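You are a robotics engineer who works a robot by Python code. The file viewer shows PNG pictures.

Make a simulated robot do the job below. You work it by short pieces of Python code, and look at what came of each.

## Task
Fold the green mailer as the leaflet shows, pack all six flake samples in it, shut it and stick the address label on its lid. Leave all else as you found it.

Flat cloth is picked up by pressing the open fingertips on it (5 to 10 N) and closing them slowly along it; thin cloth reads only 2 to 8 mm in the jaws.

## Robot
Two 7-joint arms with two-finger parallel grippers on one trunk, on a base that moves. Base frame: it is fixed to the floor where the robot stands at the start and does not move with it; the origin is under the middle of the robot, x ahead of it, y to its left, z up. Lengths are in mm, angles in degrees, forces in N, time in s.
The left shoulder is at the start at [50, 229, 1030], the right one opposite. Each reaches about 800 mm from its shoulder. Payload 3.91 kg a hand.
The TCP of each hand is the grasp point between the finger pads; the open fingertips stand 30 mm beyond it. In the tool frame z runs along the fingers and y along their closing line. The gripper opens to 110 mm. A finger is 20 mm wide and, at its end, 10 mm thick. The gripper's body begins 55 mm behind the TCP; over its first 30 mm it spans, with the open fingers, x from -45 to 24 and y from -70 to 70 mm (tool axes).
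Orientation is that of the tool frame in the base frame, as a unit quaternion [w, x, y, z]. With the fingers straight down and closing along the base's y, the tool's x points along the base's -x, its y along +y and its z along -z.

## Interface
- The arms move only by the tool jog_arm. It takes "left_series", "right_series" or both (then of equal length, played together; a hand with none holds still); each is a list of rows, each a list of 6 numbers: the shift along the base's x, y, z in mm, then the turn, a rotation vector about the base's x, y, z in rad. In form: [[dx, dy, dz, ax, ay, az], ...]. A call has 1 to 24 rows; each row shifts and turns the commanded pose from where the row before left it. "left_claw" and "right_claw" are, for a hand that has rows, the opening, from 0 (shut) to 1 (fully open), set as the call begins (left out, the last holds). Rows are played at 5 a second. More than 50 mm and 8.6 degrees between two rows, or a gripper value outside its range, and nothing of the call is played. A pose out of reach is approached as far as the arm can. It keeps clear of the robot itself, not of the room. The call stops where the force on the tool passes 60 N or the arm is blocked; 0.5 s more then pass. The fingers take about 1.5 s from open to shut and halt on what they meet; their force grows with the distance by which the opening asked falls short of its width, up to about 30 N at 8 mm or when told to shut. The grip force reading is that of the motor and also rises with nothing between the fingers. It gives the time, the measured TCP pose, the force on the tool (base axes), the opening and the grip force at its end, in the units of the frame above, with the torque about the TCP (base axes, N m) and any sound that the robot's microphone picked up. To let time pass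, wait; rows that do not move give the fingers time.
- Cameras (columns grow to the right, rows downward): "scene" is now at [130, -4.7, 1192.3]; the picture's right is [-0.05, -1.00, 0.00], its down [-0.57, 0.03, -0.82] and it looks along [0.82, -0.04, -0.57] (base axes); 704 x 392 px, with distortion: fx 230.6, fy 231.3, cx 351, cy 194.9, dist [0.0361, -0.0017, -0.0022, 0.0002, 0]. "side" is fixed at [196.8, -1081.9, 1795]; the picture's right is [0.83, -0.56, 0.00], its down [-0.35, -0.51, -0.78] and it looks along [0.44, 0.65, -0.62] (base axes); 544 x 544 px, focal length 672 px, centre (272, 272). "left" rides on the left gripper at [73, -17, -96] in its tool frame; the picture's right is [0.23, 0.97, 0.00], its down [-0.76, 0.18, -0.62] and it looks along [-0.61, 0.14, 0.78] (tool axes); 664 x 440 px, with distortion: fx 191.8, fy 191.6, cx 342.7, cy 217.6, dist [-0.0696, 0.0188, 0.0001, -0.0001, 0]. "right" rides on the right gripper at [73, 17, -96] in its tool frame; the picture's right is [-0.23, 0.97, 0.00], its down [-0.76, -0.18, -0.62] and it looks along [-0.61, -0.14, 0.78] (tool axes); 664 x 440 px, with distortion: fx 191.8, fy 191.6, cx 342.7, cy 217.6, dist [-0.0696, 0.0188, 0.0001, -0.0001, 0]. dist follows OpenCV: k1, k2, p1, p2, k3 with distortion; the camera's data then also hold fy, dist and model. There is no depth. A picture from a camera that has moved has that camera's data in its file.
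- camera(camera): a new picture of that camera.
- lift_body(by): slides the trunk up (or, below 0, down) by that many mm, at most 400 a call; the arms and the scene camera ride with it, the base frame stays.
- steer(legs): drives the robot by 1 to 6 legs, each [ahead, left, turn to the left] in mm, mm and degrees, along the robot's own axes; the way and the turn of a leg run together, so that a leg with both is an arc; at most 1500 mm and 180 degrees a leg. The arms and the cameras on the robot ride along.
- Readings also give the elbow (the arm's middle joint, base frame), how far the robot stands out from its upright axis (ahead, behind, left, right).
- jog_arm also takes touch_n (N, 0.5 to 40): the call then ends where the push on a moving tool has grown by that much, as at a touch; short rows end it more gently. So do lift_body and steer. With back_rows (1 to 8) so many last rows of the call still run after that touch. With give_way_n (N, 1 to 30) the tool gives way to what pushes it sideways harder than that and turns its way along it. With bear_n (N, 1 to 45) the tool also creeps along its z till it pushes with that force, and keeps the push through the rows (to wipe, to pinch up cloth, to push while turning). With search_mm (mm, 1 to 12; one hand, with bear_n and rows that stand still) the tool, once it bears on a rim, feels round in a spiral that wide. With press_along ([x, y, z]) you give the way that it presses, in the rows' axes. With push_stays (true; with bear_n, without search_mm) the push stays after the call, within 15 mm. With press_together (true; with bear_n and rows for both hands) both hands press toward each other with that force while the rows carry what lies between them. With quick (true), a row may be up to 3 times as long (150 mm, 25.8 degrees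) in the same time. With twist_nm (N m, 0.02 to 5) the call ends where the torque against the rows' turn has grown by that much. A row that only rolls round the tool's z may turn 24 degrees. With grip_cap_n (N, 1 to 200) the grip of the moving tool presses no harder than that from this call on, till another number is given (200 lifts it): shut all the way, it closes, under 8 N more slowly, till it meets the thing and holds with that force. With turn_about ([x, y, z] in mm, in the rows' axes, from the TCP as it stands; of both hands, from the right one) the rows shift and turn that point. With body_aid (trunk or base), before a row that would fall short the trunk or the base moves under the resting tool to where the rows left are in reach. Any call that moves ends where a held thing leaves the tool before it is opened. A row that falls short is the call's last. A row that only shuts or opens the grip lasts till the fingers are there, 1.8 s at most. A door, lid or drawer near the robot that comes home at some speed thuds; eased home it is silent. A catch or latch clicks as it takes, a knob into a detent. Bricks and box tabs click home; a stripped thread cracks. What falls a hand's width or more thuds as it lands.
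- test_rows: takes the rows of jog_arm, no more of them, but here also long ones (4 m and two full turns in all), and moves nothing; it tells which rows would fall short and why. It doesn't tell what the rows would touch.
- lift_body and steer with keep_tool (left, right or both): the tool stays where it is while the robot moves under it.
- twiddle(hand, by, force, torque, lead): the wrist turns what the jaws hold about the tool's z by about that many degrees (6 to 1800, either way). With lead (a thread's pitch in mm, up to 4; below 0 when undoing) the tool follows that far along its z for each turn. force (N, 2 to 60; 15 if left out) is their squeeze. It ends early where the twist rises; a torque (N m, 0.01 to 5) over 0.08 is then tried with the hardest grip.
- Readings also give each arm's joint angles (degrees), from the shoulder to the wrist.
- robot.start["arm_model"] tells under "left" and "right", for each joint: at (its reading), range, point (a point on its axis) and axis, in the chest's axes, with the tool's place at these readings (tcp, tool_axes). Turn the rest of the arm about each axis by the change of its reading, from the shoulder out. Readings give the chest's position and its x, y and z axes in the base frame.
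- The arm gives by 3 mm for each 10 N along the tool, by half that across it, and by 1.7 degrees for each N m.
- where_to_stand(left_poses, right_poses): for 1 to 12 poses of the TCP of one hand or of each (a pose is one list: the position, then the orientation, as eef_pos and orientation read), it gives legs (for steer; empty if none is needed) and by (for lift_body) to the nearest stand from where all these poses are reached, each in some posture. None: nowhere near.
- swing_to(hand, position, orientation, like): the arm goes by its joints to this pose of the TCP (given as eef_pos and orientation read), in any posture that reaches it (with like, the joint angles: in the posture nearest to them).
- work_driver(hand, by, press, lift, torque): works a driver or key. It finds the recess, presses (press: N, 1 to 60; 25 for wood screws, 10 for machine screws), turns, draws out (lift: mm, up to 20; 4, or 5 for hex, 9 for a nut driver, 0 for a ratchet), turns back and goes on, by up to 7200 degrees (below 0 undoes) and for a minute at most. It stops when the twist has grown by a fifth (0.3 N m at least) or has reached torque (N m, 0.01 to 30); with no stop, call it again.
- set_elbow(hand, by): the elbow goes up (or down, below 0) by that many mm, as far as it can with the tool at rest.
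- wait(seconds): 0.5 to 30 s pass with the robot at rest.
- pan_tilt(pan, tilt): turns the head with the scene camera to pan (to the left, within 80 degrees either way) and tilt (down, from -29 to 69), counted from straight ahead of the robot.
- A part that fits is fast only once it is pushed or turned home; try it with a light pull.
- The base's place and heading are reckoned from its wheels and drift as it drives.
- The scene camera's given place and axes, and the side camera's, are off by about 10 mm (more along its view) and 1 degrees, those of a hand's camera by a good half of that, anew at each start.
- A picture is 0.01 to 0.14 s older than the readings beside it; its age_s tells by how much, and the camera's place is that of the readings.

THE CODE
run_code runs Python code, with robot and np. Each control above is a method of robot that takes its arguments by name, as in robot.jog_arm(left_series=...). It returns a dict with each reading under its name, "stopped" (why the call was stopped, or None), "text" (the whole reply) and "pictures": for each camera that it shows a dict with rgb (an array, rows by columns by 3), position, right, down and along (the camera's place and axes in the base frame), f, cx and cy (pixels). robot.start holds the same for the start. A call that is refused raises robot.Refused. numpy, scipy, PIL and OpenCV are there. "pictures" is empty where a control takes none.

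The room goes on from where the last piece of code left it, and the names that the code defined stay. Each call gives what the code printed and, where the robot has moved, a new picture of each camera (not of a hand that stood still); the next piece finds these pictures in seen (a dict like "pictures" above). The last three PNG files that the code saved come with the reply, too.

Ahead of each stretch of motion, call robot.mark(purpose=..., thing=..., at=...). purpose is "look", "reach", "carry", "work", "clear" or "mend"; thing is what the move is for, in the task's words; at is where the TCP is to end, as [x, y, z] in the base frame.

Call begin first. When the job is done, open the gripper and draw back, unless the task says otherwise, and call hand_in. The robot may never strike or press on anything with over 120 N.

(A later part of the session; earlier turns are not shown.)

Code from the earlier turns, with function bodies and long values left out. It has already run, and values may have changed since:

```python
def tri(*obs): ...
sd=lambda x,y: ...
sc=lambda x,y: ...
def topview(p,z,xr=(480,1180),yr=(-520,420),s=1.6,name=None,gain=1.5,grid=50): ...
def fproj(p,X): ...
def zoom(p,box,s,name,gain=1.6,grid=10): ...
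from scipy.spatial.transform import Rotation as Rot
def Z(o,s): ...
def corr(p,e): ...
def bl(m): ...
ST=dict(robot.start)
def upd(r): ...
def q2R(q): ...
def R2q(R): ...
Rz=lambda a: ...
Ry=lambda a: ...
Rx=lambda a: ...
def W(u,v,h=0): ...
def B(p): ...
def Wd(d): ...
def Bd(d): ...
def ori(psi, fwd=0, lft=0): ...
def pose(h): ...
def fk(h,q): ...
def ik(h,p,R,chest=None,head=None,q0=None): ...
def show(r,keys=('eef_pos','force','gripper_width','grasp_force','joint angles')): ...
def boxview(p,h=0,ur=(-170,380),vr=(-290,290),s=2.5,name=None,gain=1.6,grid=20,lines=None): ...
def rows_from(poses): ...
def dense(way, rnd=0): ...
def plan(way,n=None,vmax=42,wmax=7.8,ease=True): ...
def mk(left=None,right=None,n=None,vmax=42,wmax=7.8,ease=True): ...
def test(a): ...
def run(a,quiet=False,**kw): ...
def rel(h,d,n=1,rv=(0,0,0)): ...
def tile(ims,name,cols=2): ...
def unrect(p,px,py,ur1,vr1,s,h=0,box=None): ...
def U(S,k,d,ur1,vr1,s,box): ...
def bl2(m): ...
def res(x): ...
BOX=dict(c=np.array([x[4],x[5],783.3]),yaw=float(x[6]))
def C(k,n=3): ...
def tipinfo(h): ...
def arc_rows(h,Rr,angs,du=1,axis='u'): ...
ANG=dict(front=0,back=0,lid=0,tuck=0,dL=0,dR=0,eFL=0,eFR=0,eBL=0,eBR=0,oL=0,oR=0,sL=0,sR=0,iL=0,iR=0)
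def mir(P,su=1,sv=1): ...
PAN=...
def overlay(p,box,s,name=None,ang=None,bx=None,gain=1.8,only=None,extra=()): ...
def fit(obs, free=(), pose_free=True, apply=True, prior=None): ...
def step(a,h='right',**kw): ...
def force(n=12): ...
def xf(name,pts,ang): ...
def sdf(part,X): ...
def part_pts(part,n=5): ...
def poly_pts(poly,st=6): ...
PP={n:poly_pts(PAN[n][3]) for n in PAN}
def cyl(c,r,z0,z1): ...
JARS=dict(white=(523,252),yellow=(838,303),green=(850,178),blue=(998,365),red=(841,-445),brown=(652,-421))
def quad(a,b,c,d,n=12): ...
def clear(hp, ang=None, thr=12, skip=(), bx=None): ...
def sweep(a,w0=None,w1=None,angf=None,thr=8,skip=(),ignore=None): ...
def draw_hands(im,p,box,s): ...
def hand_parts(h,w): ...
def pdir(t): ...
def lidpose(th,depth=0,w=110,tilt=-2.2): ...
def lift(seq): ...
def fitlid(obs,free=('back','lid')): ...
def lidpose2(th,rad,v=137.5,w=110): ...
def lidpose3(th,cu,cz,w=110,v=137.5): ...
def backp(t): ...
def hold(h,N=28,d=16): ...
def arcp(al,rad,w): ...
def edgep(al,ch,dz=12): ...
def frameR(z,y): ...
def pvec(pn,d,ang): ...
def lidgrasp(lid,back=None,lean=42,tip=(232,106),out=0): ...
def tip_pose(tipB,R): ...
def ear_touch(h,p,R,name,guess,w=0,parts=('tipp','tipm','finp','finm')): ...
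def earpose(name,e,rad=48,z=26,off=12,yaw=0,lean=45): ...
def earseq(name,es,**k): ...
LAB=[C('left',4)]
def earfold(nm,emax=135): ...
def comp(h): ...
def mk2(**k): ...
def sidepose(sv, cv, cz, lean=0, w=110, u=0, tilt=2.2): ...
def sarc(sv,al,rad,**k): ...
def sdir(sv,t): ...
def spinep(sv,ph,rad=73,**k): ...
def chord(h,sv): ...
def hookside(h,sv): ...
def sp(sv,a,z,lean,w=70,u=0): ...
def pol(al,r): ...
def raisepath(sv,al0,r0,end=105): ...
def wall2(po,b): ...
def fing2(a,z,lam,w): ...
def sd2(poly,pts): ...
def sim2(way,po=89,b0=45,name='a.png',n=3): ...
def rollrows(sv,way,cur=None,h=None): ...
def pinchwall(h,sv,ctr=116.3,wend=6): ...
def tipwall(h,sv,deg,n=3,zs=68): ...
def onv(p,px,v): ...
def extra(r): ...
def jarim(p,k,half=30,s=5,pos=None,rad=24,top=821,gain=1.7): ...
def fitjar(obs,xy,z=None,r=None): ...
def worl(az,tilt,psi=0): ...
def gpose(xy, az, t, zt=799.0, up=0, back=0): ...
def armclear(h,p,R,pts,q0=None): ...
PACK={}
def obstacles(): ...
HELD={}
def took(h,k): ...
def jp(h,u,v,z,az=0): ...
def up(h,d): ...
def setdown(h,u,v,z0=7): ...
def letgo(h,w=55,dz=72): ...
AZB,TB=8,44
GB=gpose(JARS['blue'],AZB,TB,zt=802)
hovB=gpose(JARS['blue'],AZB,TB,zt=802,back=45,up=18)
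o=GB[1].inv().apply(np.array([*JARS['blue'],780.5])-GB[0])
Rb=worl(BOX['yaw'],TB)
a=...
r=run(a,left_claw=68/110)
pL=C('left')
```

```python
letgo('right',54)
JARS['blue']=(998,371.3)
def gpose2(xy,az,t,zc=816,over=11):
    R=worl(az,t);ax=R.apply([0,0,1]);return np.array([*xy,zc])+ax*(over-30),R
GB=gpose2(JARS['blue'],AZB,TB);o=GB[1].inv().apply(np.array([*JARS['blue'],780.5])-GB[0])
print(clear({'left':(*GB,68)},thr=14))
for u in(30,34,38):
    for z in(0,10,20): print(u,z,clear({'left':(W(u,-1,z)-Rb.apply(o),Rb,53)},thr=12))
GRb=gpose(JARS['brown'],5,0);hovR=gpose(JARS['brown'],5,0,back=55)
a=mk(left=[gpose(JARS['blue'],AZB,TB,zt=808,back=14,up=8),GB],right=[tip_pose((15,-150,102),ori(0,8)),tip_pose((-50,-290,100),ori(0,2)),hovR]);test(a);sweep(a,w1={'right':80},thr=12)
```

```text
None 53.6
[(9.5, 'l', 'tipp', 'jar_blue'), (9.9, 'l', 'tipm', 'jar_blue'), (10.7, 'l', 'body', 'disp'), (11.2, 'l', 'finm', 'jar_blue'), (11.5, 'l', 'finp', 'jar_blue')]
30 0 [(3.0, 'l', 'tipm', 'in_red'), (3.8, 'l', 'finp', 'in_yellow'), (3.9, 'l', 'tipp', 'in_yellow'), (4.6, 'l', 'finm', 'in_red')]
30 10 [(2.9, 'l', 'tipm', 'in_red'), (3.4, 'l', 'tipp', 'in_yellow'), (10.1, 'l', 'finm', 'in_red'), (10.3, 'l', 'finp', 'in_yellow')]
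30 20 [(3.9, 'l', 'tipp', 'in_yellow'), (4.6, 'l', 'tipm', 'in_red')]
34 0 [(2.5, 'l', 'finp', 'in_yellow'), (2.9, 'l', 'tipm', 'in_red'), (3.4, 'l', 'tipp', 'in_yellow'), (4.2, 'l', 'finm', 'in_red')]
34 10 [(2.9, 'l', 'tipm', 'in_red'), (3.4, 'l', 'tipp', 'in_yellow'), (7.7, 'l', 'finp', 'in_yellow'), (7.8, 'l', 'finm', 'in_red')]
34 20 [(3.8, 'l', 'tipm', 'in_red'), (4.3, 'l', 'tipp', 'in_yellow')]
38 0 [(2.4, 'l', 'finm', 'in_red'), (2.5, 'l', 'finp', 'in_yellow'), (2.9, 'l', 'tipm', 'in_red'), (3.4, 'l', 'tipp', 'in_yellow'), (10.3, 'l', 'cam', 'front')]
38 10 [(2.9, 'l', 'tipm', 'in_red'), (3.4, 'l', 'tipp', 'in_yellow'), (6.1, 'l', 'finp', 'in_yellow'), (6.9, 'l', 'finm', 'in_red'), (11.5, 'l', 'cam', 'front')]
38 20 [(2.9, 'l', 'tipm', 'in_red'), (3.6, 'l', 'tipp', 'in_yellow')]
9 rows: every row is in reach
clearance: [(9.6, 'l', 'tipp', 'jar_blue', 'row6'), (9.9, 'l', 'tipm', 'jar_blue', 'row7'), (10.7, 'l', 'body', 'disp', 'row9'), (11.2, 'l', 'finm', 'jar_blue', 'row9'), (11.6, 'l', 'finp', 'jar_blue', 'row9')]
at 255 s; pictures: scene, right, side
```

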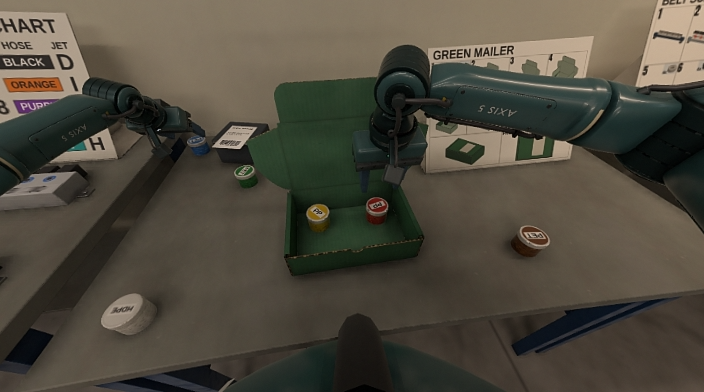

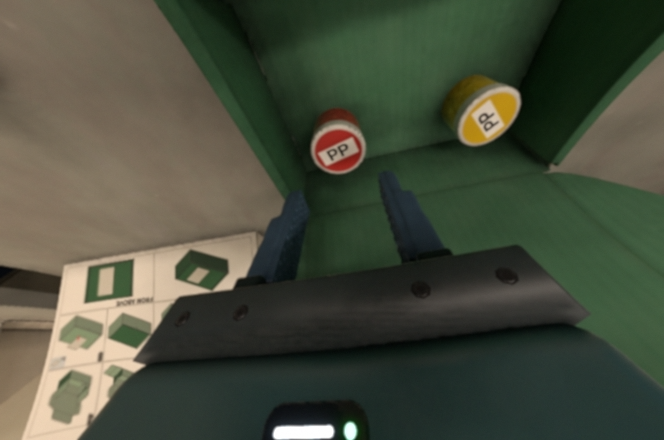

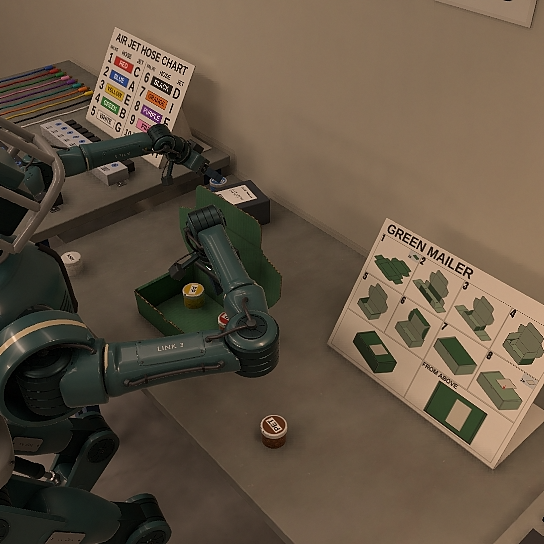

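```python
robot.mark(purpose='reach',thing='blue and brown flake samples',at=list(map(float,GB[0])))
r=run(a,right_claw=80/110);extra(r)
pL=C('left');pR=C('right')
tile([jarim(pL,'blue',70,5),jarim(pR,'brown',70,5)],'a.png')
print(pose('left')[0]-GB[0])
```

```text
t 257.2 stopped None
  left B [372.9 403.9  47.3] F [-0.5  0.3  0.1] w 68.1 g 0.1 q [78, 38, -76, 36, -106, 43, -173]
  right B [ -88.2 -338.5  104.3] F [-0.4 -0.5 -0.3] w 79.7 g 0.0 q [88, 76, -79, 118, -87, 98, -143]
  | left joints allow a turn about the tool's z of: [0.0, -350.0]
  | right joints allow a turn about the tool's z of: [310.0, -20.0]
[-0.8 -2.9  0.9]
at 257 s; pictures: scene, right, left, side, a.png
```

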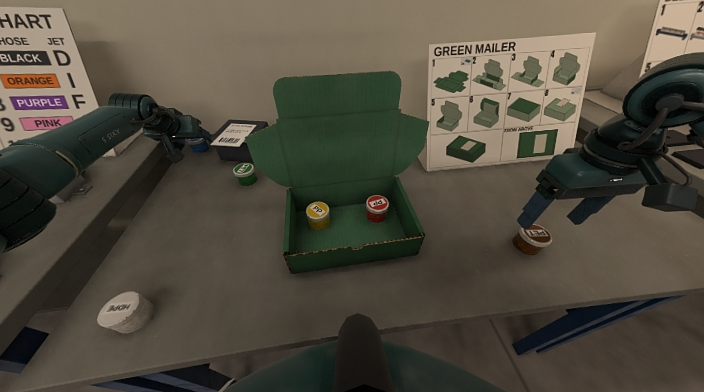

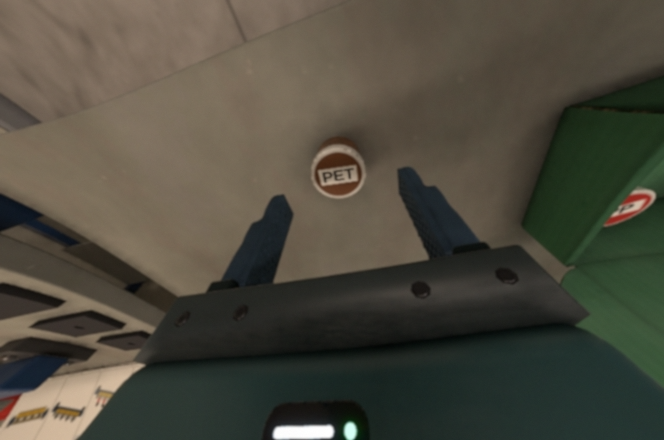

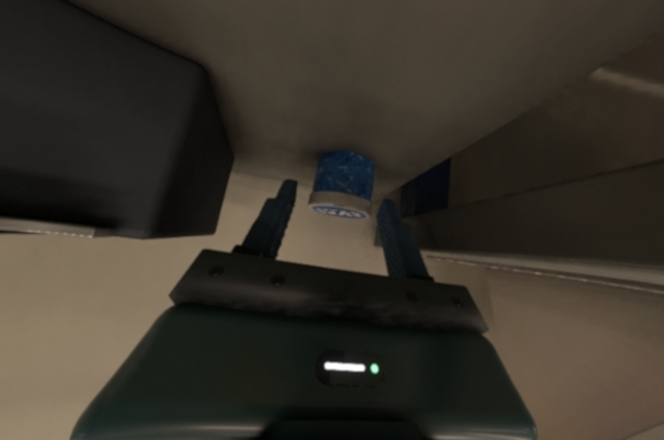

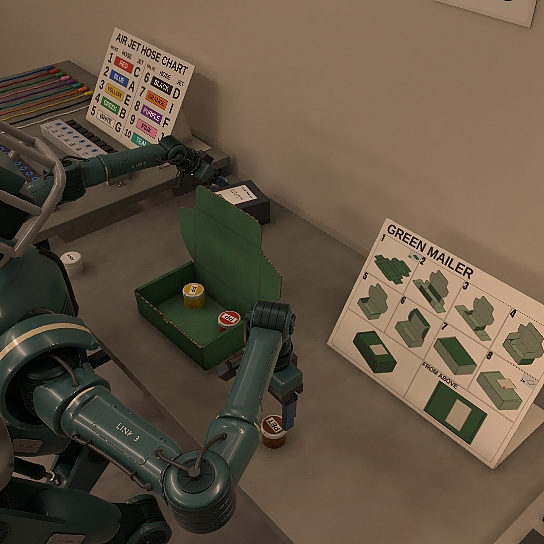

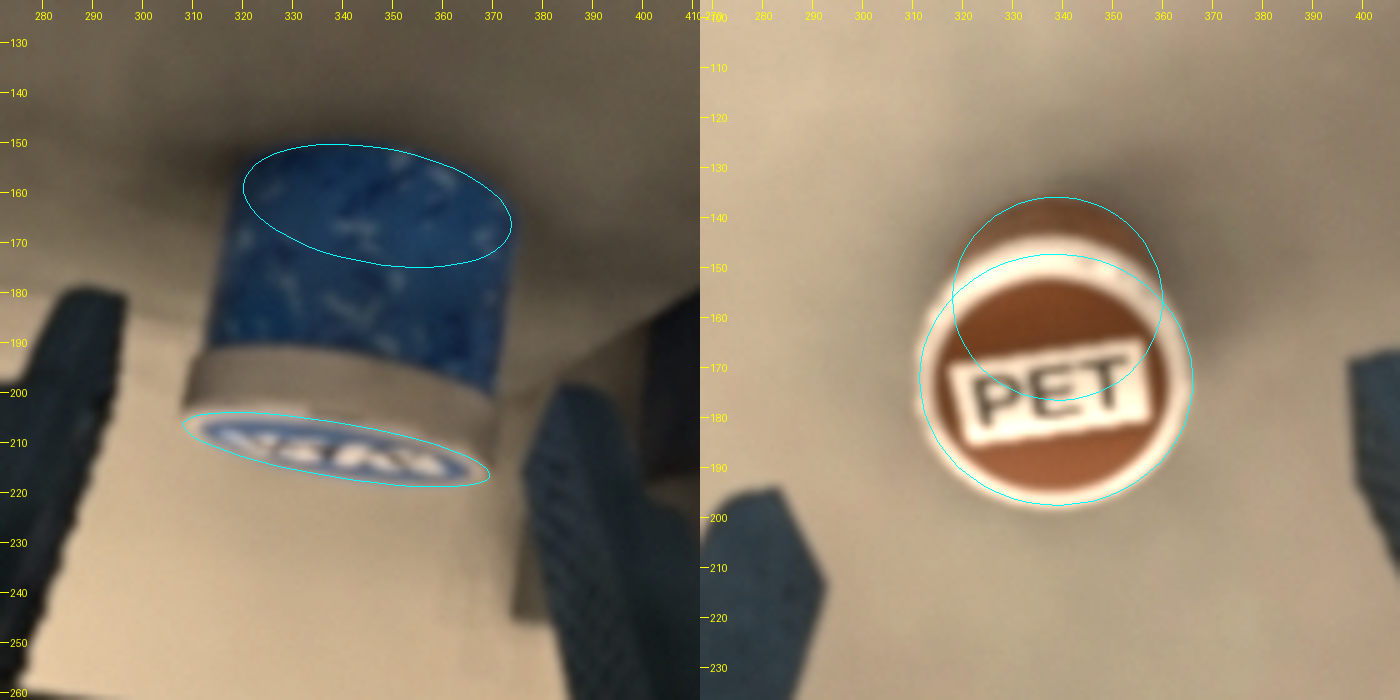

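```python
a=mk(right=GRb,vmax=25);a['left_series']=[[0]*6]*len(a['right_series'])
r=run(a,left_claw=0,quiet=True)
r=run(rel('right',(0,0,0),2),right_claw=0)
took('left','blue');took('right','brown')
robot.mark(purpose='carry',thing='blue flake sample',at=list(map(float,jp('left',34,-1,0)[0])))
a=mk(left=[up('left',(-20,2,30)),jp('left',270,400,70,2),jp('left',90,330,85,2),jp('left',5,200,90),jp('left',12,50,90),jp('left',28,3,80),jp('left',33,0,50)],right=[up('right',(0,0,50)),jp('right',-50,-290,85),jp('right',-25,-235,88)]);test(a);sweep(a,thr=15)
```

```text
t 260.4 stopped None
  left B [372.9 403.9  47.3] F [-1.4 -0.5 -0.1] w 47.8 g 12.6 q [78, 38, -76, 36, -106, 43, -173]
  right B [ -85.3 -341.    41.7] F [ 0.4  0.2 -0.2] w 47.6 g 15.0 q [80, 76, -83, 117, -93, 89, -144]
  | right joints allow a turn about the tool's z of: [310.0, -20.0]
blue foot in tool [24.3  2.7 46.1]
brown foot in tool [ 0.7  0.6 44.5]
19 rows: left hand would fall short: row 12 (row 12: joint 4 at its end (1 is at the shoulder); short by 41.0 mm and 1.0 degrees; another posture of the arm reaches the last pose; with body_aid the robot looks for a place from which the rows are in reach)
clearance: [(8.3, 'l', 'body', 'disp', 'row0')]
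at 260 s; pictures: scene, right, left, side
```

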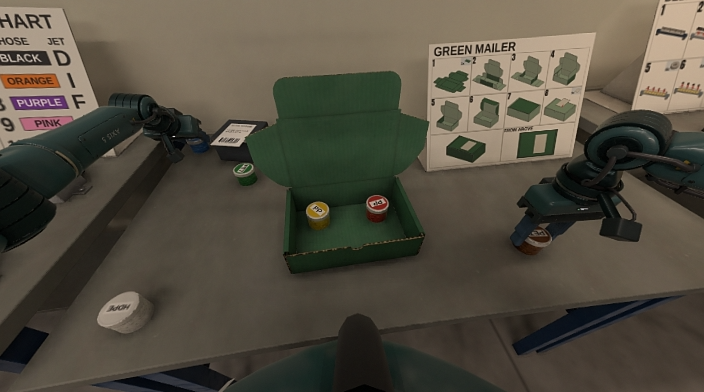

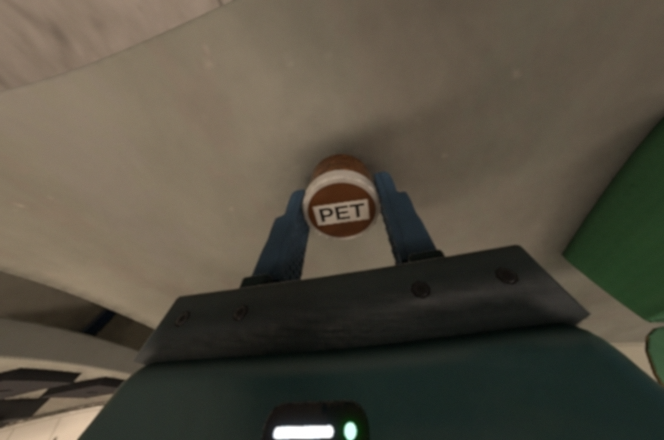

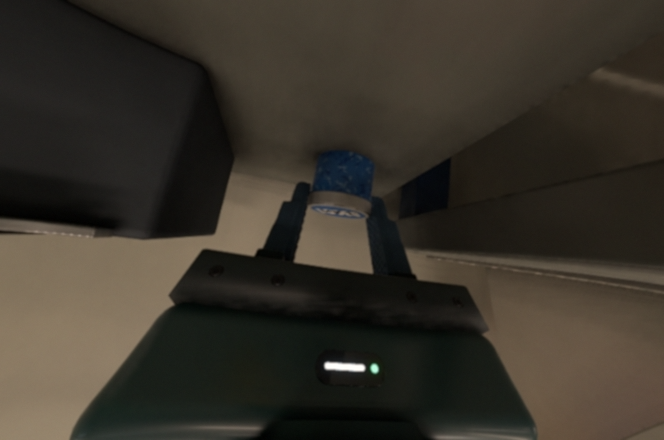

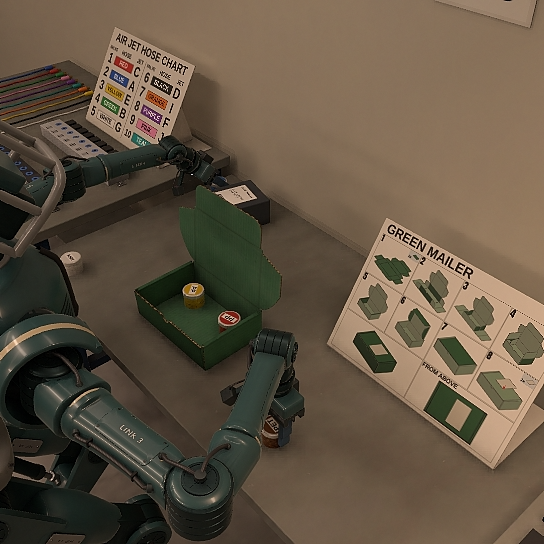

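```python
for az1,uu in((-25,42),(-35,42),(-20,48)):
    a=mk(left=[up('left',(-20,2,30)),jp('left',270,400,70,2),jp('left',120,320,85,az1*.5),jp('left',uu,215,90,az1),jp('left',uu-3,110,90,az1*.6),jp('left',34,25,88,-3),jp('left',33,2,75),jp('left',33,0,50)],right=[up('right',(0,0,50)),jp('right',-50,-290,85),jp('right',-25,-235,88)]);rr=test(a);sweep(a,thr=20)
    if 'every row' in rr['text']: break
def heldsweep(a,h,thr=15):
    p,R=pose(h);ob={n:BOX['c']+Rz(BOX['yaw']).apply(xf(n,PP[n],ANG)) for n in PAN};ob.update(obstacles());best={}
    for i,row in enumerate(a[h+'_series']):
        for s_ in(0.5,0.5):
            p=p+np.array(row[:3])*s_;R=Rot.from_rotvec(np.array(row[3:])*s_)*R;f=p+R.apply(HELD[h][1])
            for n,X in ob.items():
                d=np.hypot(np.maximum(np.linalg.norm(X[:,:2]-f[:2],axis=1)-24.5,0),np.maximum(np.abs(X[:,2]-f[2]-20.5)-20.5,0)).min()
                if d<thr and d<best.get(n,(99,))[0]: best[n]=(round(float(d),1),i)
    print('jar clearance',best)
heldsweep(a,'left',20)
```

```text
18 rows: every row is in reach
clearance: [(8.3, 'l', 'body', 'disp', 'row0')]
jar clearance {'dL': (18.6, 12), 'lid': (19.7, 13), 'in_yellow': (17.1, 17), 'in_red': (18.3, 17)}
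at 260 s; pictures: scene, side
```

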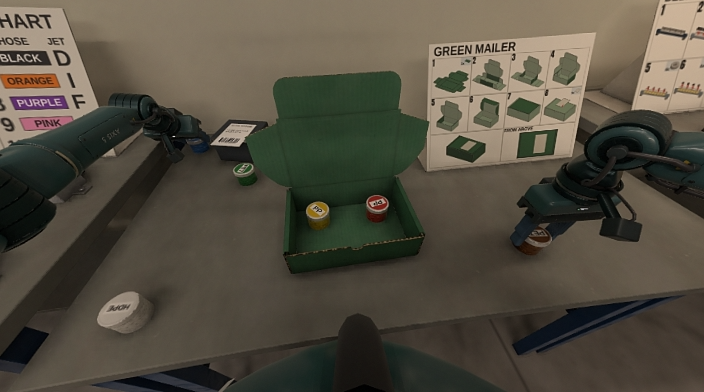

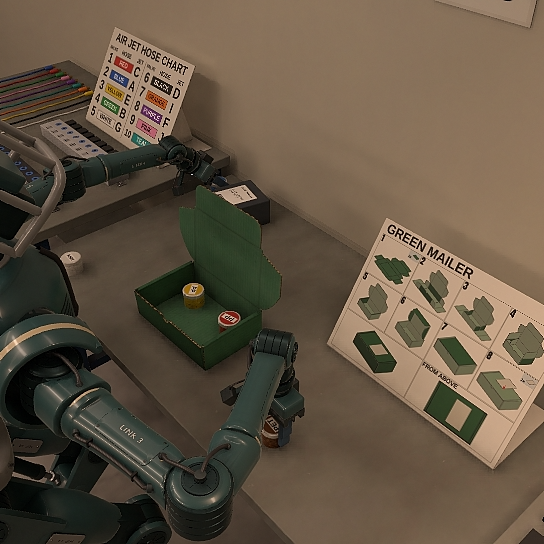

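```python
r=run(a);extra(r)
p,R=pose('left');print(B(p+R.apply(HELD['left'][1])))
pL=C('left');pC=C('scene')
JARS_=dict(JARS);JARS.update({'y':W(*PACK['yellow'],0)[:2],'r':W(*PACK['red'],0)[:2]})
tile([zoom(pL,(150,40,540,300),2.2,None,2.5),jarim(pL,'y',55,5,top=823.8,gain=2.5),jarim(pL,'r',55,5,top=823.8,gain=2.5)],'a.png',cols=2);JARS.pop('y');JARS.pop('r')
```

```text
t 264.5 stopped None
  left B [20.   1.5 97.2] F [-0.4 -0.  -0.4] w 47.8 g 12.9 q [95, 14, -98, 117, -129, 98, -68]
  right B [ -24.8 -236.3  134.9] F [ 0.6  0.1 -0.8] w 47.5 g 14.1 q [93, 54, -80, 110, -84, 101, -131]
  | left joints allow a turn about the tool's z of: [120.0, -260.0]
  | right joints allow a turn about the tool's z of: [300.0, -40.0]
[34.5  1.5 47.1]
at 264 s; pictures: scene, right, left, side, a.png
```

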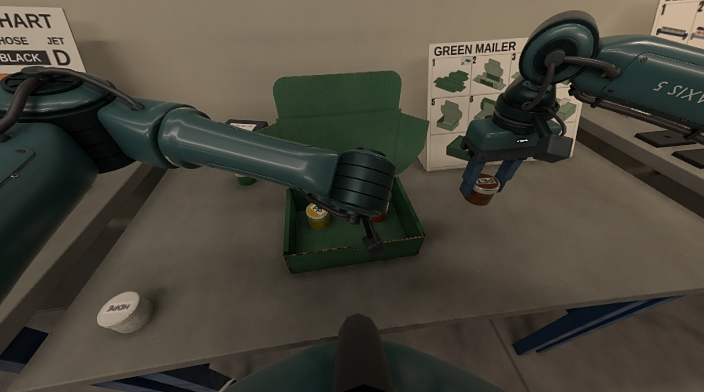

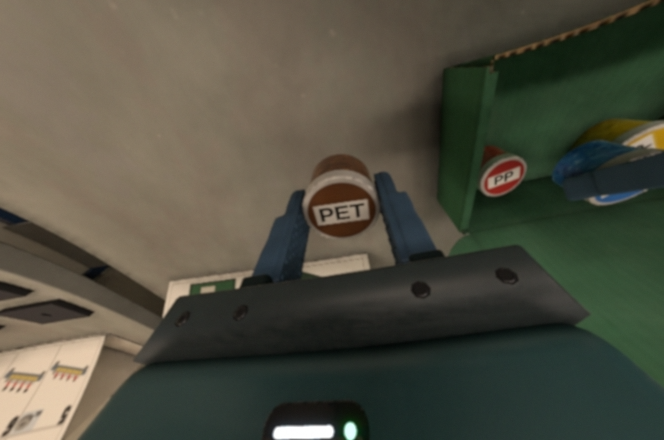

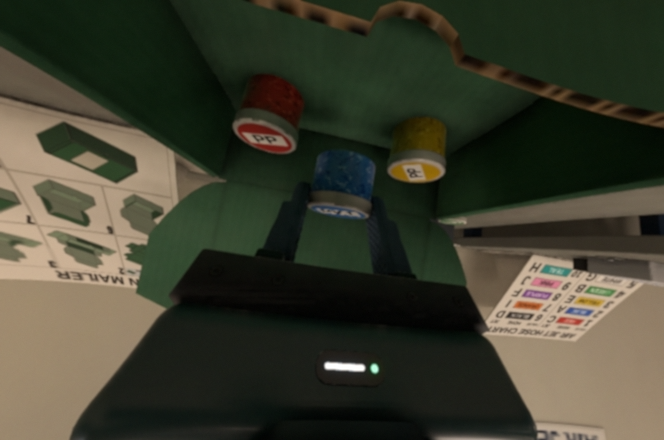

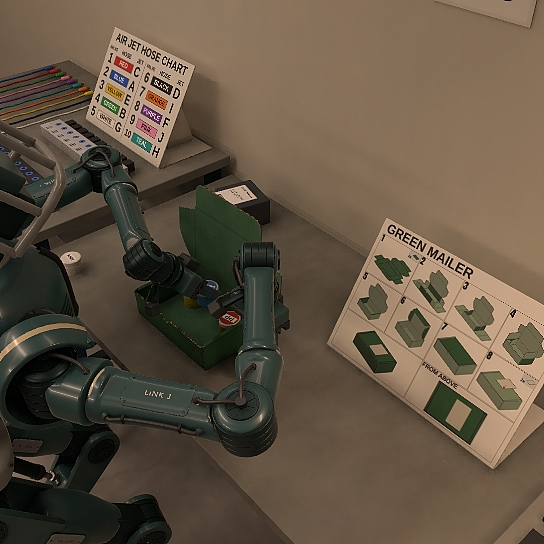

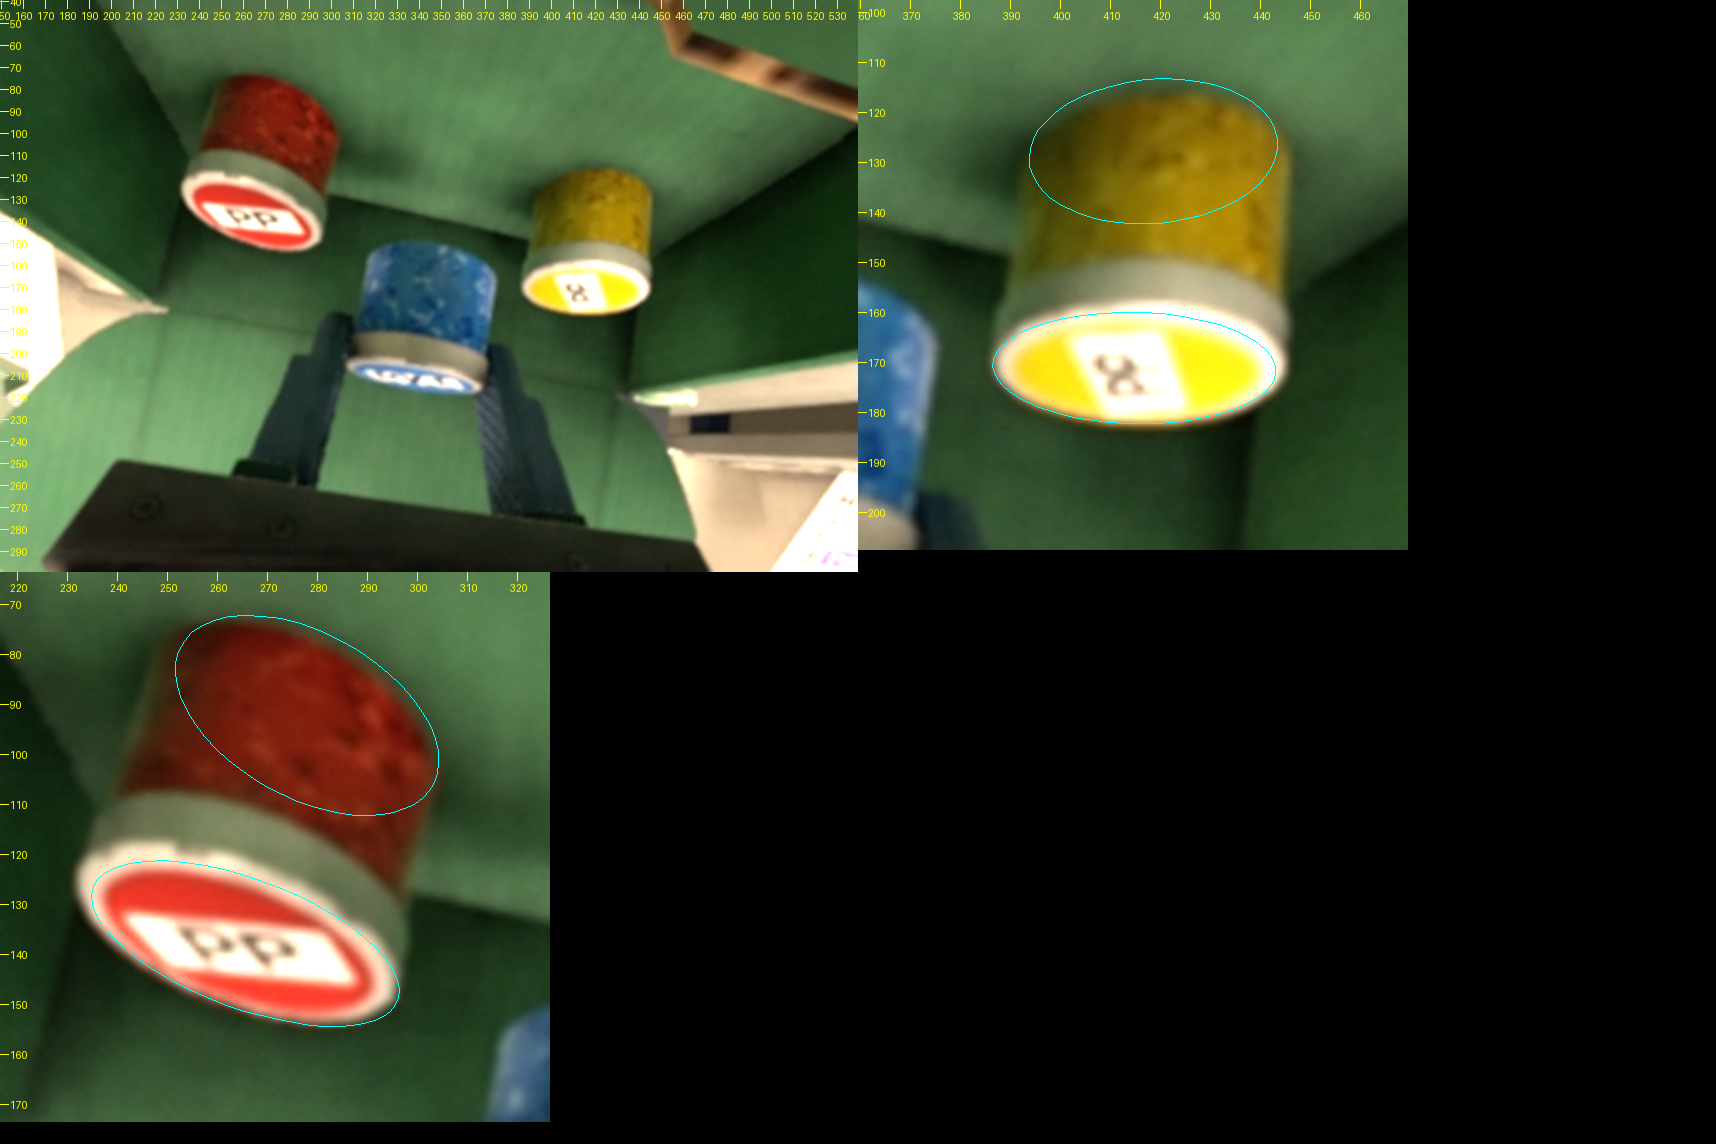

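```python
a=mk(left=[jp('left',33.5,-1,35),jp('left',33.5,-1,20)],vmax=20);r=run(a,quiet=True)
r=step(rel('left',(0,0,-25),5),'left',touch_n=3);p,R=pose('left');f=B(p+R.apply(HELD['left'][1]));print(f)
if r['stopped'] and abs(f[2])<3:
    PACK['blue']=tuple(f[:2]);letgo('left',53,dz=70)
```

```text
t 267.8 stopped in row 5 (left hand): the force on the tool changed by as much as was asked; the commanded pose now lies on the row's line, as far along as the tool got tip [array([ 40.3, -24. ,  27.4]), array([40.1, 23.8, 27.5])] F [-0.5  1.1  0.5] T [-0.02, -0.04, 0.04]
[33.8 -0.1 -1. ]
None 52.8
at 270 s; pictures: scene, left, side
```

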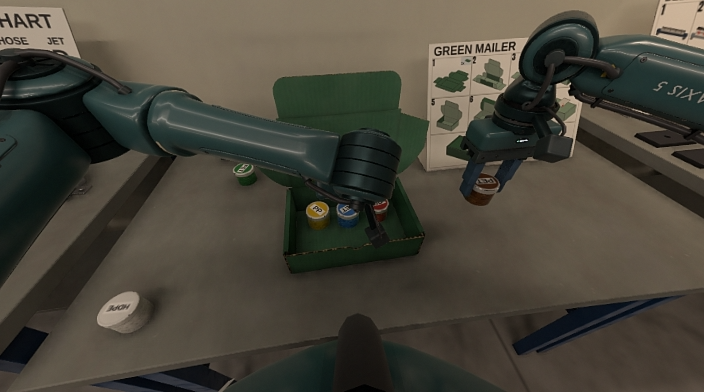

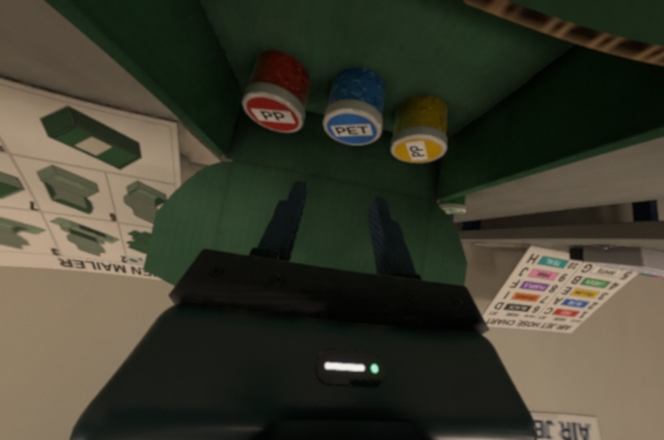

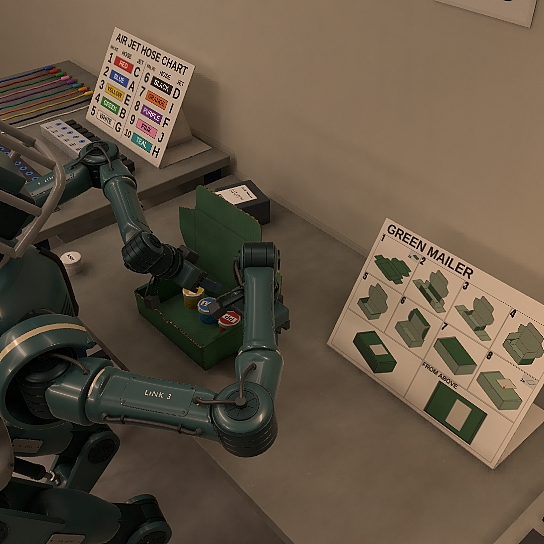

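```python
hovG=gpose(JARS['green'],18,8,back=55)
a=mk(left=[tip_pose((25,90,102),ori(0,25)),tip_pose((20,200,102),ori(3,12)),tip_pose((75,285,100),ori(8,8)),tip_pose((165,268,92),ori(9,8)),hovG],right=[jp('right',-21,-160,90),jp('right',-19,-85,90),jp('right',-19,-65.5,60),jp('right',-19,-65.5,7)]);test(a);sweep(a,w1={'left':75},thr=18);heldsweep(a,'right')
```

```text
13 rows: every row is in reach
clearance: [(8.0, 'r', 'finm', 'iR', 'row11'), (8.0, 'r', 'finm', 'sR', 'row11'), (13.6, 'r', 'finm', 'eFR', 'row12'), (14.0, 'r', 'tipm', 'iR', 'row10'), (14.0, 'r', 'tipm', 'sR', 'row10'), (15.6, 'r', 'finm', 'oR', 'row13'), (17.2, 'l', 'cam', 'dL', 'row13')]
jar clearance {'sR': (14.9, 8), 'iR': (14.9, 8), 'in_red': (8.1, 10), 'base': (8.2, 12)}
at 270 s; pictures: scene, side
```

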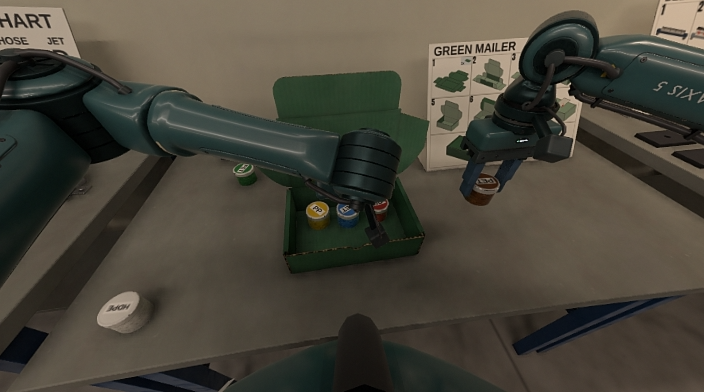

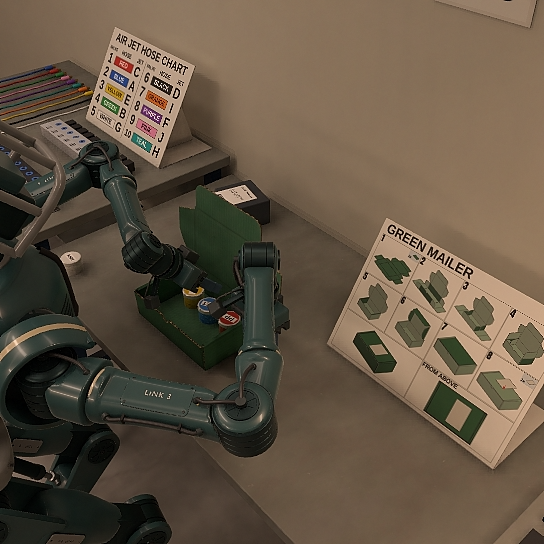

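```python
hovG=gpose(JARS['green'],5,6,back=55)
a=mk(left=[tip_pose((25,90,102),ori(0,25)),tip_pose((20,200,102),ori(0,12)),tip_pose((75,285,100),ori(0,7)),tip_pose((165,268,92),ori(-2,6)),hovG],right=[jp('right',-21,-160,90),jp('right',-19,-85,90),jp('right',-19,-65.5,60),jp('right',-19,-65.5,7)]);rr=test(a);sweep(a,w1={'left':75},thr=25)
assert 'every row' in rr['text']
robot.mark(purpose='carry',thing='brown flake sample',at=list(map(float,jp('right',-19,-65.5,0)[0])))
r=run(a,left_claw=75/110);extra(r)
if not r['stopped'] and setdown('right',-19,-65.5): letgo('right',54)
pL=C('left');LAB.append(pL);tile([jarim(pL,'green',70,5),zoom(pL,(280,190,480,330),5,None,1.5)],'a.png')
```

```text
13 rows: every row is in reach
clearance: [(8.0, 'r', 'finm', 'iR', 'row11'), (8.0, 'r', 'finm', 'sR', 'row11'), (13.6, 'r', 'finm', 'eFR', 'row12'), (14.0, 'r', 'tipm', 'iR', 'row10'), (14.0, 'r', 'tipm', 'sR', 'row10'), (15.6, 'r', 'finm', 'oR', 'row13'), (19.7, 'r', 'tipm', 'eFR', 'row10'), (21.2, 'r', 'tipm', 'oR', 'row13'), (22.5, 'r', 'finm', 'eBR', 'row13'), (22.7, 'r', 'tipm', 'base', 'row13'), (22.7, 'r', 'tipp', 'base', 'row13'), (24.6, 'r', 'finp', 'in_blue', 'row13')]
t 272.6 stopped None
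  left B [205.6 243.6 100. ] F [ 0.8 -0.7 -0.4] w 74.7 g 0.0 q [92, 40, -86, 71, -93, 91, -144]
  right B [-18.8 -63.9  51.3] F [ 0.3 -0.1 -0.2] w 47.5 g 13.9 q [87, 28, -88, 108, -93, 91, -108]
  | left joints allow a turn about the tool's z of: [20.0, -310.0]
  | right joints allow a turn about the tool's z of: [280.0, -60.0]
t 273.8 stopped in row 3 (right hand): the force on the tool changed by as much as was asked; the commanded pose now lies on the row's line, as far along as the tool got tip [array([-16.8, -88.4,  15.9]), array([-16.9, -40.9,  16.1])] F [-0.2  0.   1.1] T [0.0, 0.02, -0.03]
  foot at [-17.5 -64.6   1.5]
None 53.6
at 276 s; pictures: scene, right, left, side, a.png
```

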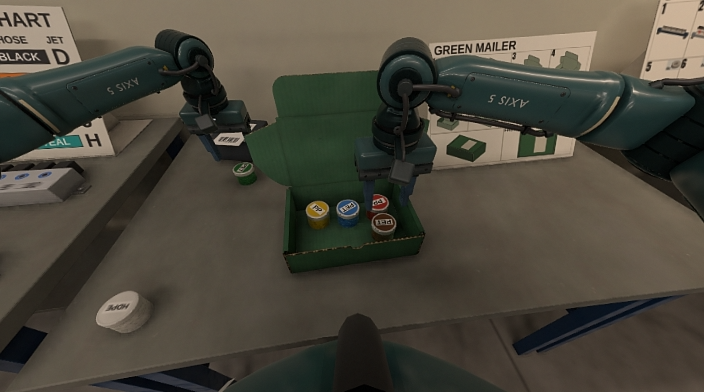

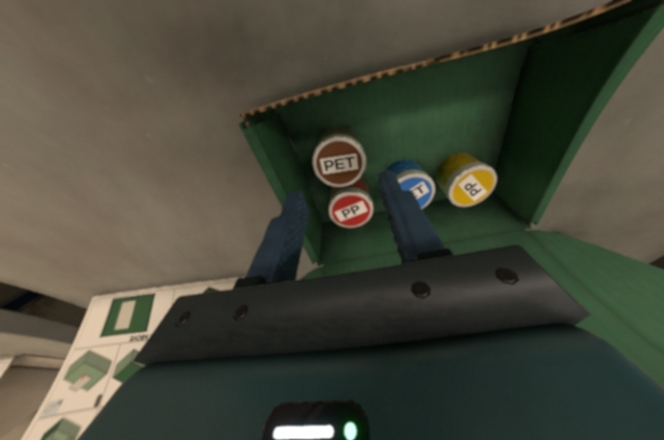

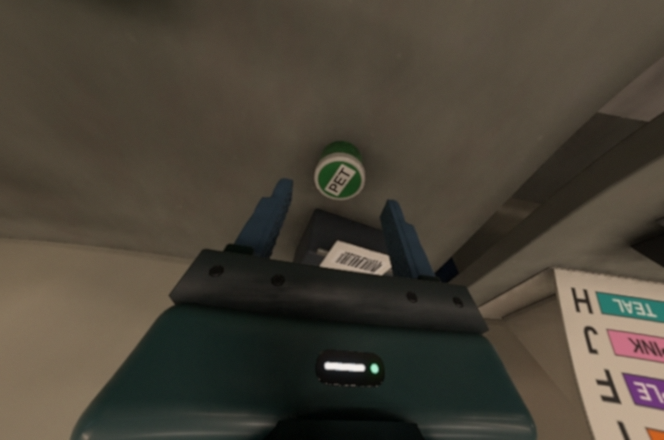

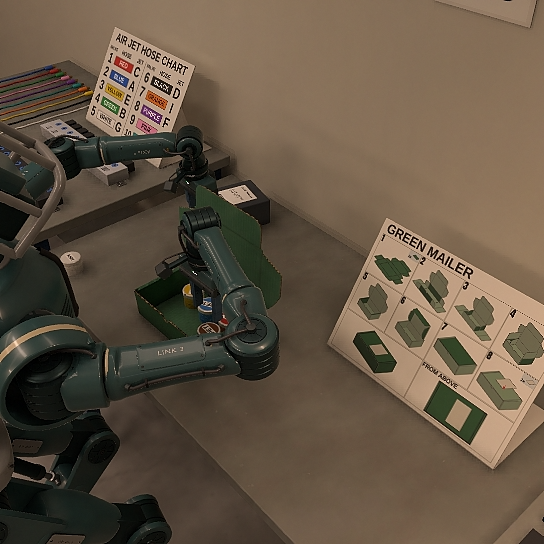

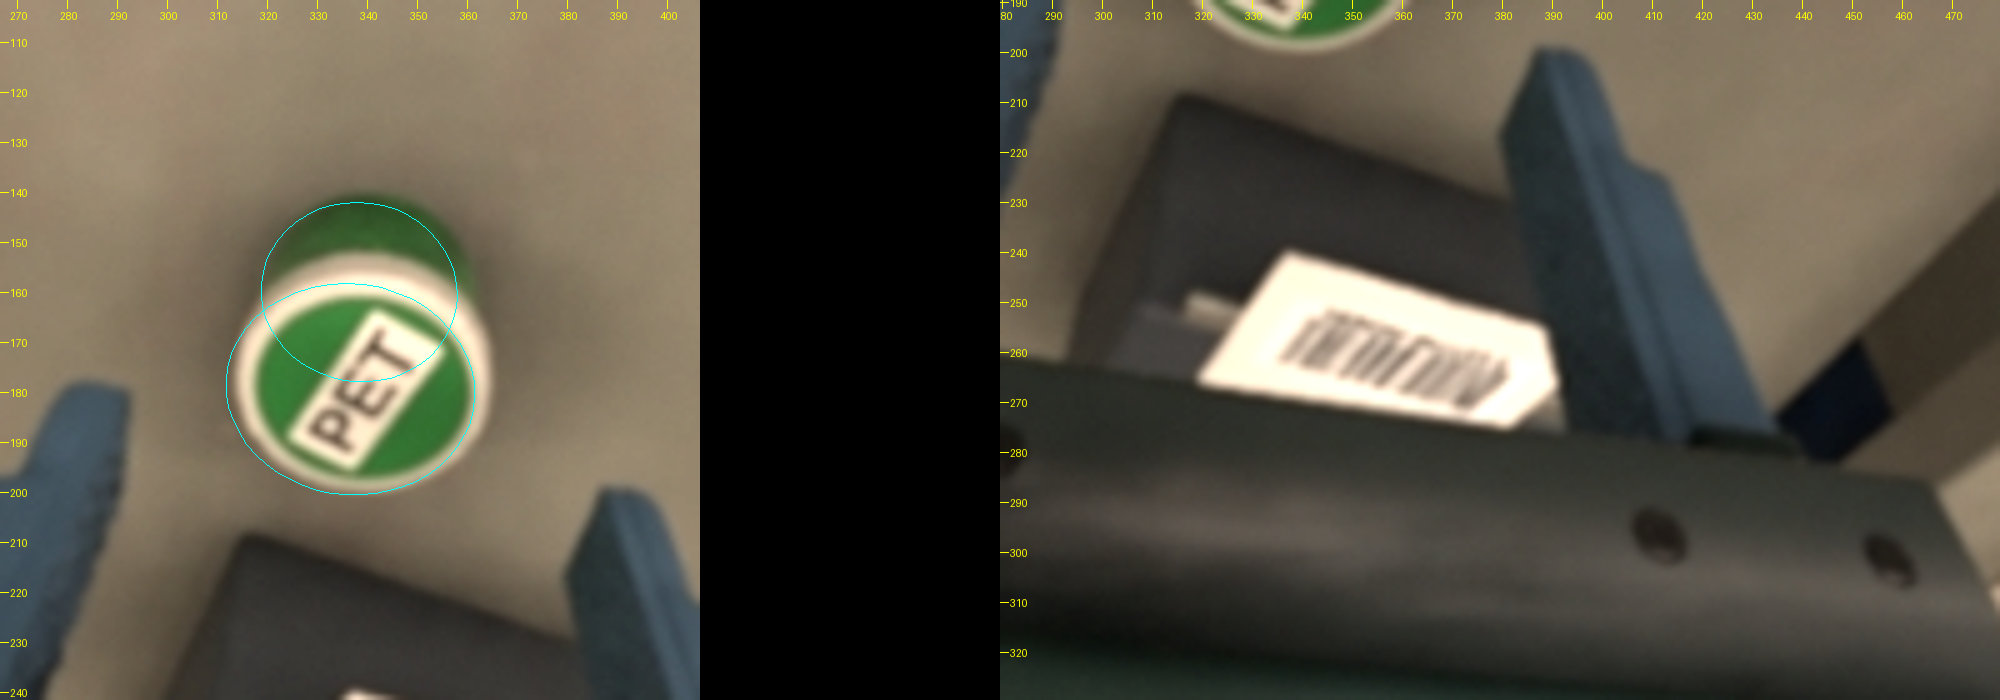

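```python
def pinchpose(panel,tip,zdir,cam,an):
    an={**ANG,**an};z=np.array(pvec(panel,zdir,an));n=np.array(pvec(panel,(0,0,1),an));c=np.array(pvec(panel,cam,an))
    if np.cross(n,z)@c<0: n=-n
    R=frameR(z,n);return W(*xf(panel,[(*tip,-1.3)],an)[0])-R.apply([0,0,30]),R
def tuckp(an,lean=55,tip=(322,-80),out=0,cam=(-1,-1,0)):
    l=np.radians(lean);p,R=pinchpose('tuck',tip,(-np.cos(l),np.sin(l),0),cam,an);return p-R.apply([0,0,out]),R
def flapp(sv,an,lean=32,s=102,d=42,out=0,cam=None):
    l=np.radians(lean);cam=cam or (-1 if sv>0 else 1)
    p,R=pinchpose('dL' if sv>0 else 'dR',(146.3+s,sv*(110+d)),(-np.cos(l),-sv*np.sin(l),0),(-cam*np.sin(l),cam*sv*np.cos(l),0),an);return p-R.apply([0,0,out]),R
def ikpath(h,P,chest=None,head=None,q0=None):
    o=[]
    for p,R in P:
        q0,e,el=ik(h,p,R,chest,head,q0);o.append((q0.round().astype(int).tolist(),round(e,1)))
    return o
for lean in(40,55,70):
    P=[tuckp(dict(tuck=b,lid=-2+b/8),lean) for b in(0,30,60,85)]
    print(lean,ikpath('right',P));print('   ',[[c for c in clear({'right':(*q,3)},dict(tuck=b,lid=-2+b/8),15) if c[3]!='tuck'][:2] for q,b in zip(P,(0,30,60,85))])
print(ST['chest position'],BOX)
```

```text
40 [([74, 17, -27, 94, -90, 112, -170], np.float64(142.1)), ([148, 35, -145, 120, -113, 0, -170], np.float64(73.6)), ([142, 52, -138, 127, -147, 7, -170], np.float64(0.0)), ([131, 58, -126, 136, -162, 23, -170], np.float64(66.0))]
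    [[], [], [], []]
55 [([67, 20, -23, 99, -90, 100, -170], np.float64(142.6)), ([140, 37, -145, 99, -162, -41, -123], np.float64(9.1)), ([132, 56, -134, 118, -162, -14, -162], np.float64(0.0)), ([133, 58, -132, 125, -162, -4, -170], np.float64(76.9))]
    [[], [], [], []]
70 [([60, 26, -23, 106, -90, 83, -170], np.float64(144.1)), ([128, 43, -135, 93, -162, -50, -128], np.float64(0.0)), ([120, 55, -126, 107, -162, -35, -166], np.float64(0.0)), ([127, 56, -129, 112, -162, -29, -170], np.float64(85.4))]
    [[], [], [], []]
[257.8, -93.5, 1033.7] {'c': array([674.9, -87.9, 783.3]), 'yaw': np.float64(8.4881091525097)}
at 276 s; pictures: none, as the robot has not moved
```

```python
def tuckp(an,lean=55,tip=(322,-80),out=0,cam=(1,1,0)):
    l=np.radians(lean);p,R=pinchpose('tuck',tip,(-np.cos(l),np.sin(l),0),cam,an);return p-R.apply([0,0,out]),R
def flapp(sv,an,lean=26,s=102,d=42,out=0,cam=-1):
    l=np.radians(lean)
    p,R=pinchpose('dL' if sv>0 else 'dR',(146.3+s,sv*(110+d)),(-np.cos(l),-sv*np.sin(l),0),(-cam*np.sin(l),cam*sv*np.cos(l),0),an);return p-R.apply([0,0,out]),R
def ikpath(h,P,chest=None,head=None,q0=None):
    o=[]
    for p,R in P:
        q0,e,el=ik(h,p,R,chest,head,q0);o.append((q0.round().astype(int).tolist(),round(float(e),1)))
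    return o
qs=[90,50,-85,100,-90,85,-40]
for lean in(40,55,70):
    P=[tuckp(dict(tuck=b,lid=-2+b/8),lean) for b in(0,30,60,85)]
    print(lean,ikpath('right',P,q0=qs));print('   ',[[c for c in clear({'right':(*q,3)},dict(tuck=b,lid=-2+b/8),15) if c[3]!='tuck'][:2] for q,b in zip(P,(0,30,60,85))])
seq=[dict(dL=b,dR=b,lid=l,tuck=45) for b,l in((0,-2),(45,0),(97,5),(97,25),(97,46))]
for ch,hd in(((258,-93.5,1045),0.3),((170,-93.5,1045),0.3),((170,-130,1080),4),((175,-162,1045),8.5)):
    print(ch,hd)
    for sv,hh in((1,'left'),(-1,'right')): print('  ',hh,ikpath(hh,[flapp(sv,an) for an in seq],ch,hd,qs))
for an in seq: print(an,[c for c in clear({'left':(*flapp(1,an),3),'right':(*flapp(-1,an),3)},an,15) if not(c[3] in('dL','dR') and c[2][:3] in('tip','fin'))][:6], B(flapp(1,an)[0]-flapp(1,an)[1].apply([0,0,190])))
```

```text
40 [([95, 27, -67, 66, -60, 95, -48], 0.0), ([88, 45, -61, 103, -78, 70, -50], 0.0), ([73, 58, -58, 128, -109, 43, -49], 0.0), ([40, 57, -42, 134, -148, 24, -52], 0.0)]
    [[], [], [], []]
55 [([87, 32, -61, 70, -53, 87, -51], 0.0), ([78, 46, -55, 99, -66, 65, -64], 0.0), ([63, 57, -50, 118, -78, 38, -84], 0.0), ([40, 57, -39, 124, -77, 21, -120], 0.0)]
    [[], [], [], []]
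70 [([78, 35, -55, 73, -46, 80, -55], 0.0), ([68, 43, -47, 93, -54, 65, -78], 0.0), ([52, 48, -36, 107, -59, 52, -107], 0.0), ([37, 43, -25, 111, -60, 48, -139], 0.0)]
    [[], [], [], []]
(258, -93.5, 1045) 0.3
   left [([93, 49, -75, 92, -68, 88, -34], 0.0), ([97, 53, -77, 117, -87, 83, 29], 0.0), ([103, 33, -83, 121, -101, 102, 100], 0.0), ([101, 29, -92, 139, -123, 109, 119], 0.0), ([115, 3, -124, 142, -132, 113, 158], 11.1)]
   right [([93, 34, -74, 71, -68, 97, -54], 0.0), ([94, 46, -75, 103, -83, 83, 6], 0.0), ([97, 34, -78, 117, -105, 96, 79], 0.0), ([92, 39, -84, 138, -132, 96, 94], 0.0), ([104, 24, -122, 142, -162, 103, 128], 29.6)]
(170, -93.5, 1045) 0.3
   left [([93, 35, -75, 65, -72, 93, -47], 0.0), ([95, 43, -76, 96, -90, 83, 17], 0.0), ([98, 29, -81, 102, -109, 99, 85], 0.0), ([95, 31, -88, 123, -131, 101, 102], 0.0), ([90, 26, -106, 132, -162, 111, 118], 0.0)]
   right [([97, 11, -74, 24, -76, 104, -79], 0.0), ([92, 34, -72, 79, -87, 85, -8], 0.0), ([93, 29, -75, 97, -111, 94, 64], 0.0), ([85, 38, -79, 121, -135, 88, 79], 0.0), ([122, 22, -139, 134, -162, 77, 139], 0.0)]
(170, -130, 1080) 4
   left [([90, 32, -75, 60, -73, 92, -54], 0.0), ([90, 43, -76, 94, -92, 80, 11], 0.0), ([91, 31, -80, 103, -114, 96, 80], 0.0), ([86, 34, -87, 124, -140, 98, 97], 0.0), ([100, 24, -123, 131, -162, 101, 130], 0.0)]
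   right [([92, 19, -75, 40, -74, 98, -69], 0.0), ([89, 37, -74, 84, -90, 81, -2], 0.0), ([89, 29, -77, 99, -115, 93, 69], 0.0), ([82, 36, -82, 122, -141, 90, 86], 0.0), ([115, 17, -139, 131, -162, 85, 143], 0.0)]
(175, -162, 1045) 8.5
   left [([94, 25, -74, 49, -73, 98, -60], 0.0), ([93, 39, -75, 88, -88, 84, 5], 0.0), ([96, 29, -79, 100, -110, 96, 74], 0.0), ([91, 35, -84, 123, -134, 95, 91], 0.0), ([101, 30, -116, 134, -162, 96, 121], 0.0)]
   right [([94, 25, -74, 49, -73, 98, -60], 0.0), ([93, 39, -75, 88, -88, 84, 4], 0.0), ([96, 29, -79, 100, -110, 96, 74], 0.0), ([91, 35, -84, 123, -134, 95, 91], 0.0), ([101, 30, -116, 134, -162, 96, 121], 0.0)]
{'dL': 0, 'dR': 0, 'lid': -2, 'tuck': 45} [] [107.1 248.4 366.3]
{'dL': 45, 'dR': 45, 'lid': 0, 'tuck': 45} [] [ -1.1 208.  372.1]
{'dL': 97, 'dR': 97, 'lid': 5, 'tuck': 45} [(7.1, 'l', 'body', 'tuck'), (7.1, 'r', 'body', 'tuck')] [-66.9  93.2 362.5]
{'dL': 97, 'dR': 97, 'lid': 25, 'tuck': 45} [(7.1, 'l', 'body', 'tuck'), (7.1, 'r', 'body', 'tuck')] [-158.8   93.2  294.1]
{'dL': 97, 'dR': 97, 'lid': 46, 'tuck': 45} [(7.1, 'l', 'body', 'tuck'), (7.1, 'r', 'body', 'tuck')] [-224.    93.2  193.2]
at 276 s; pictures: none, as the robot has not moved
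```

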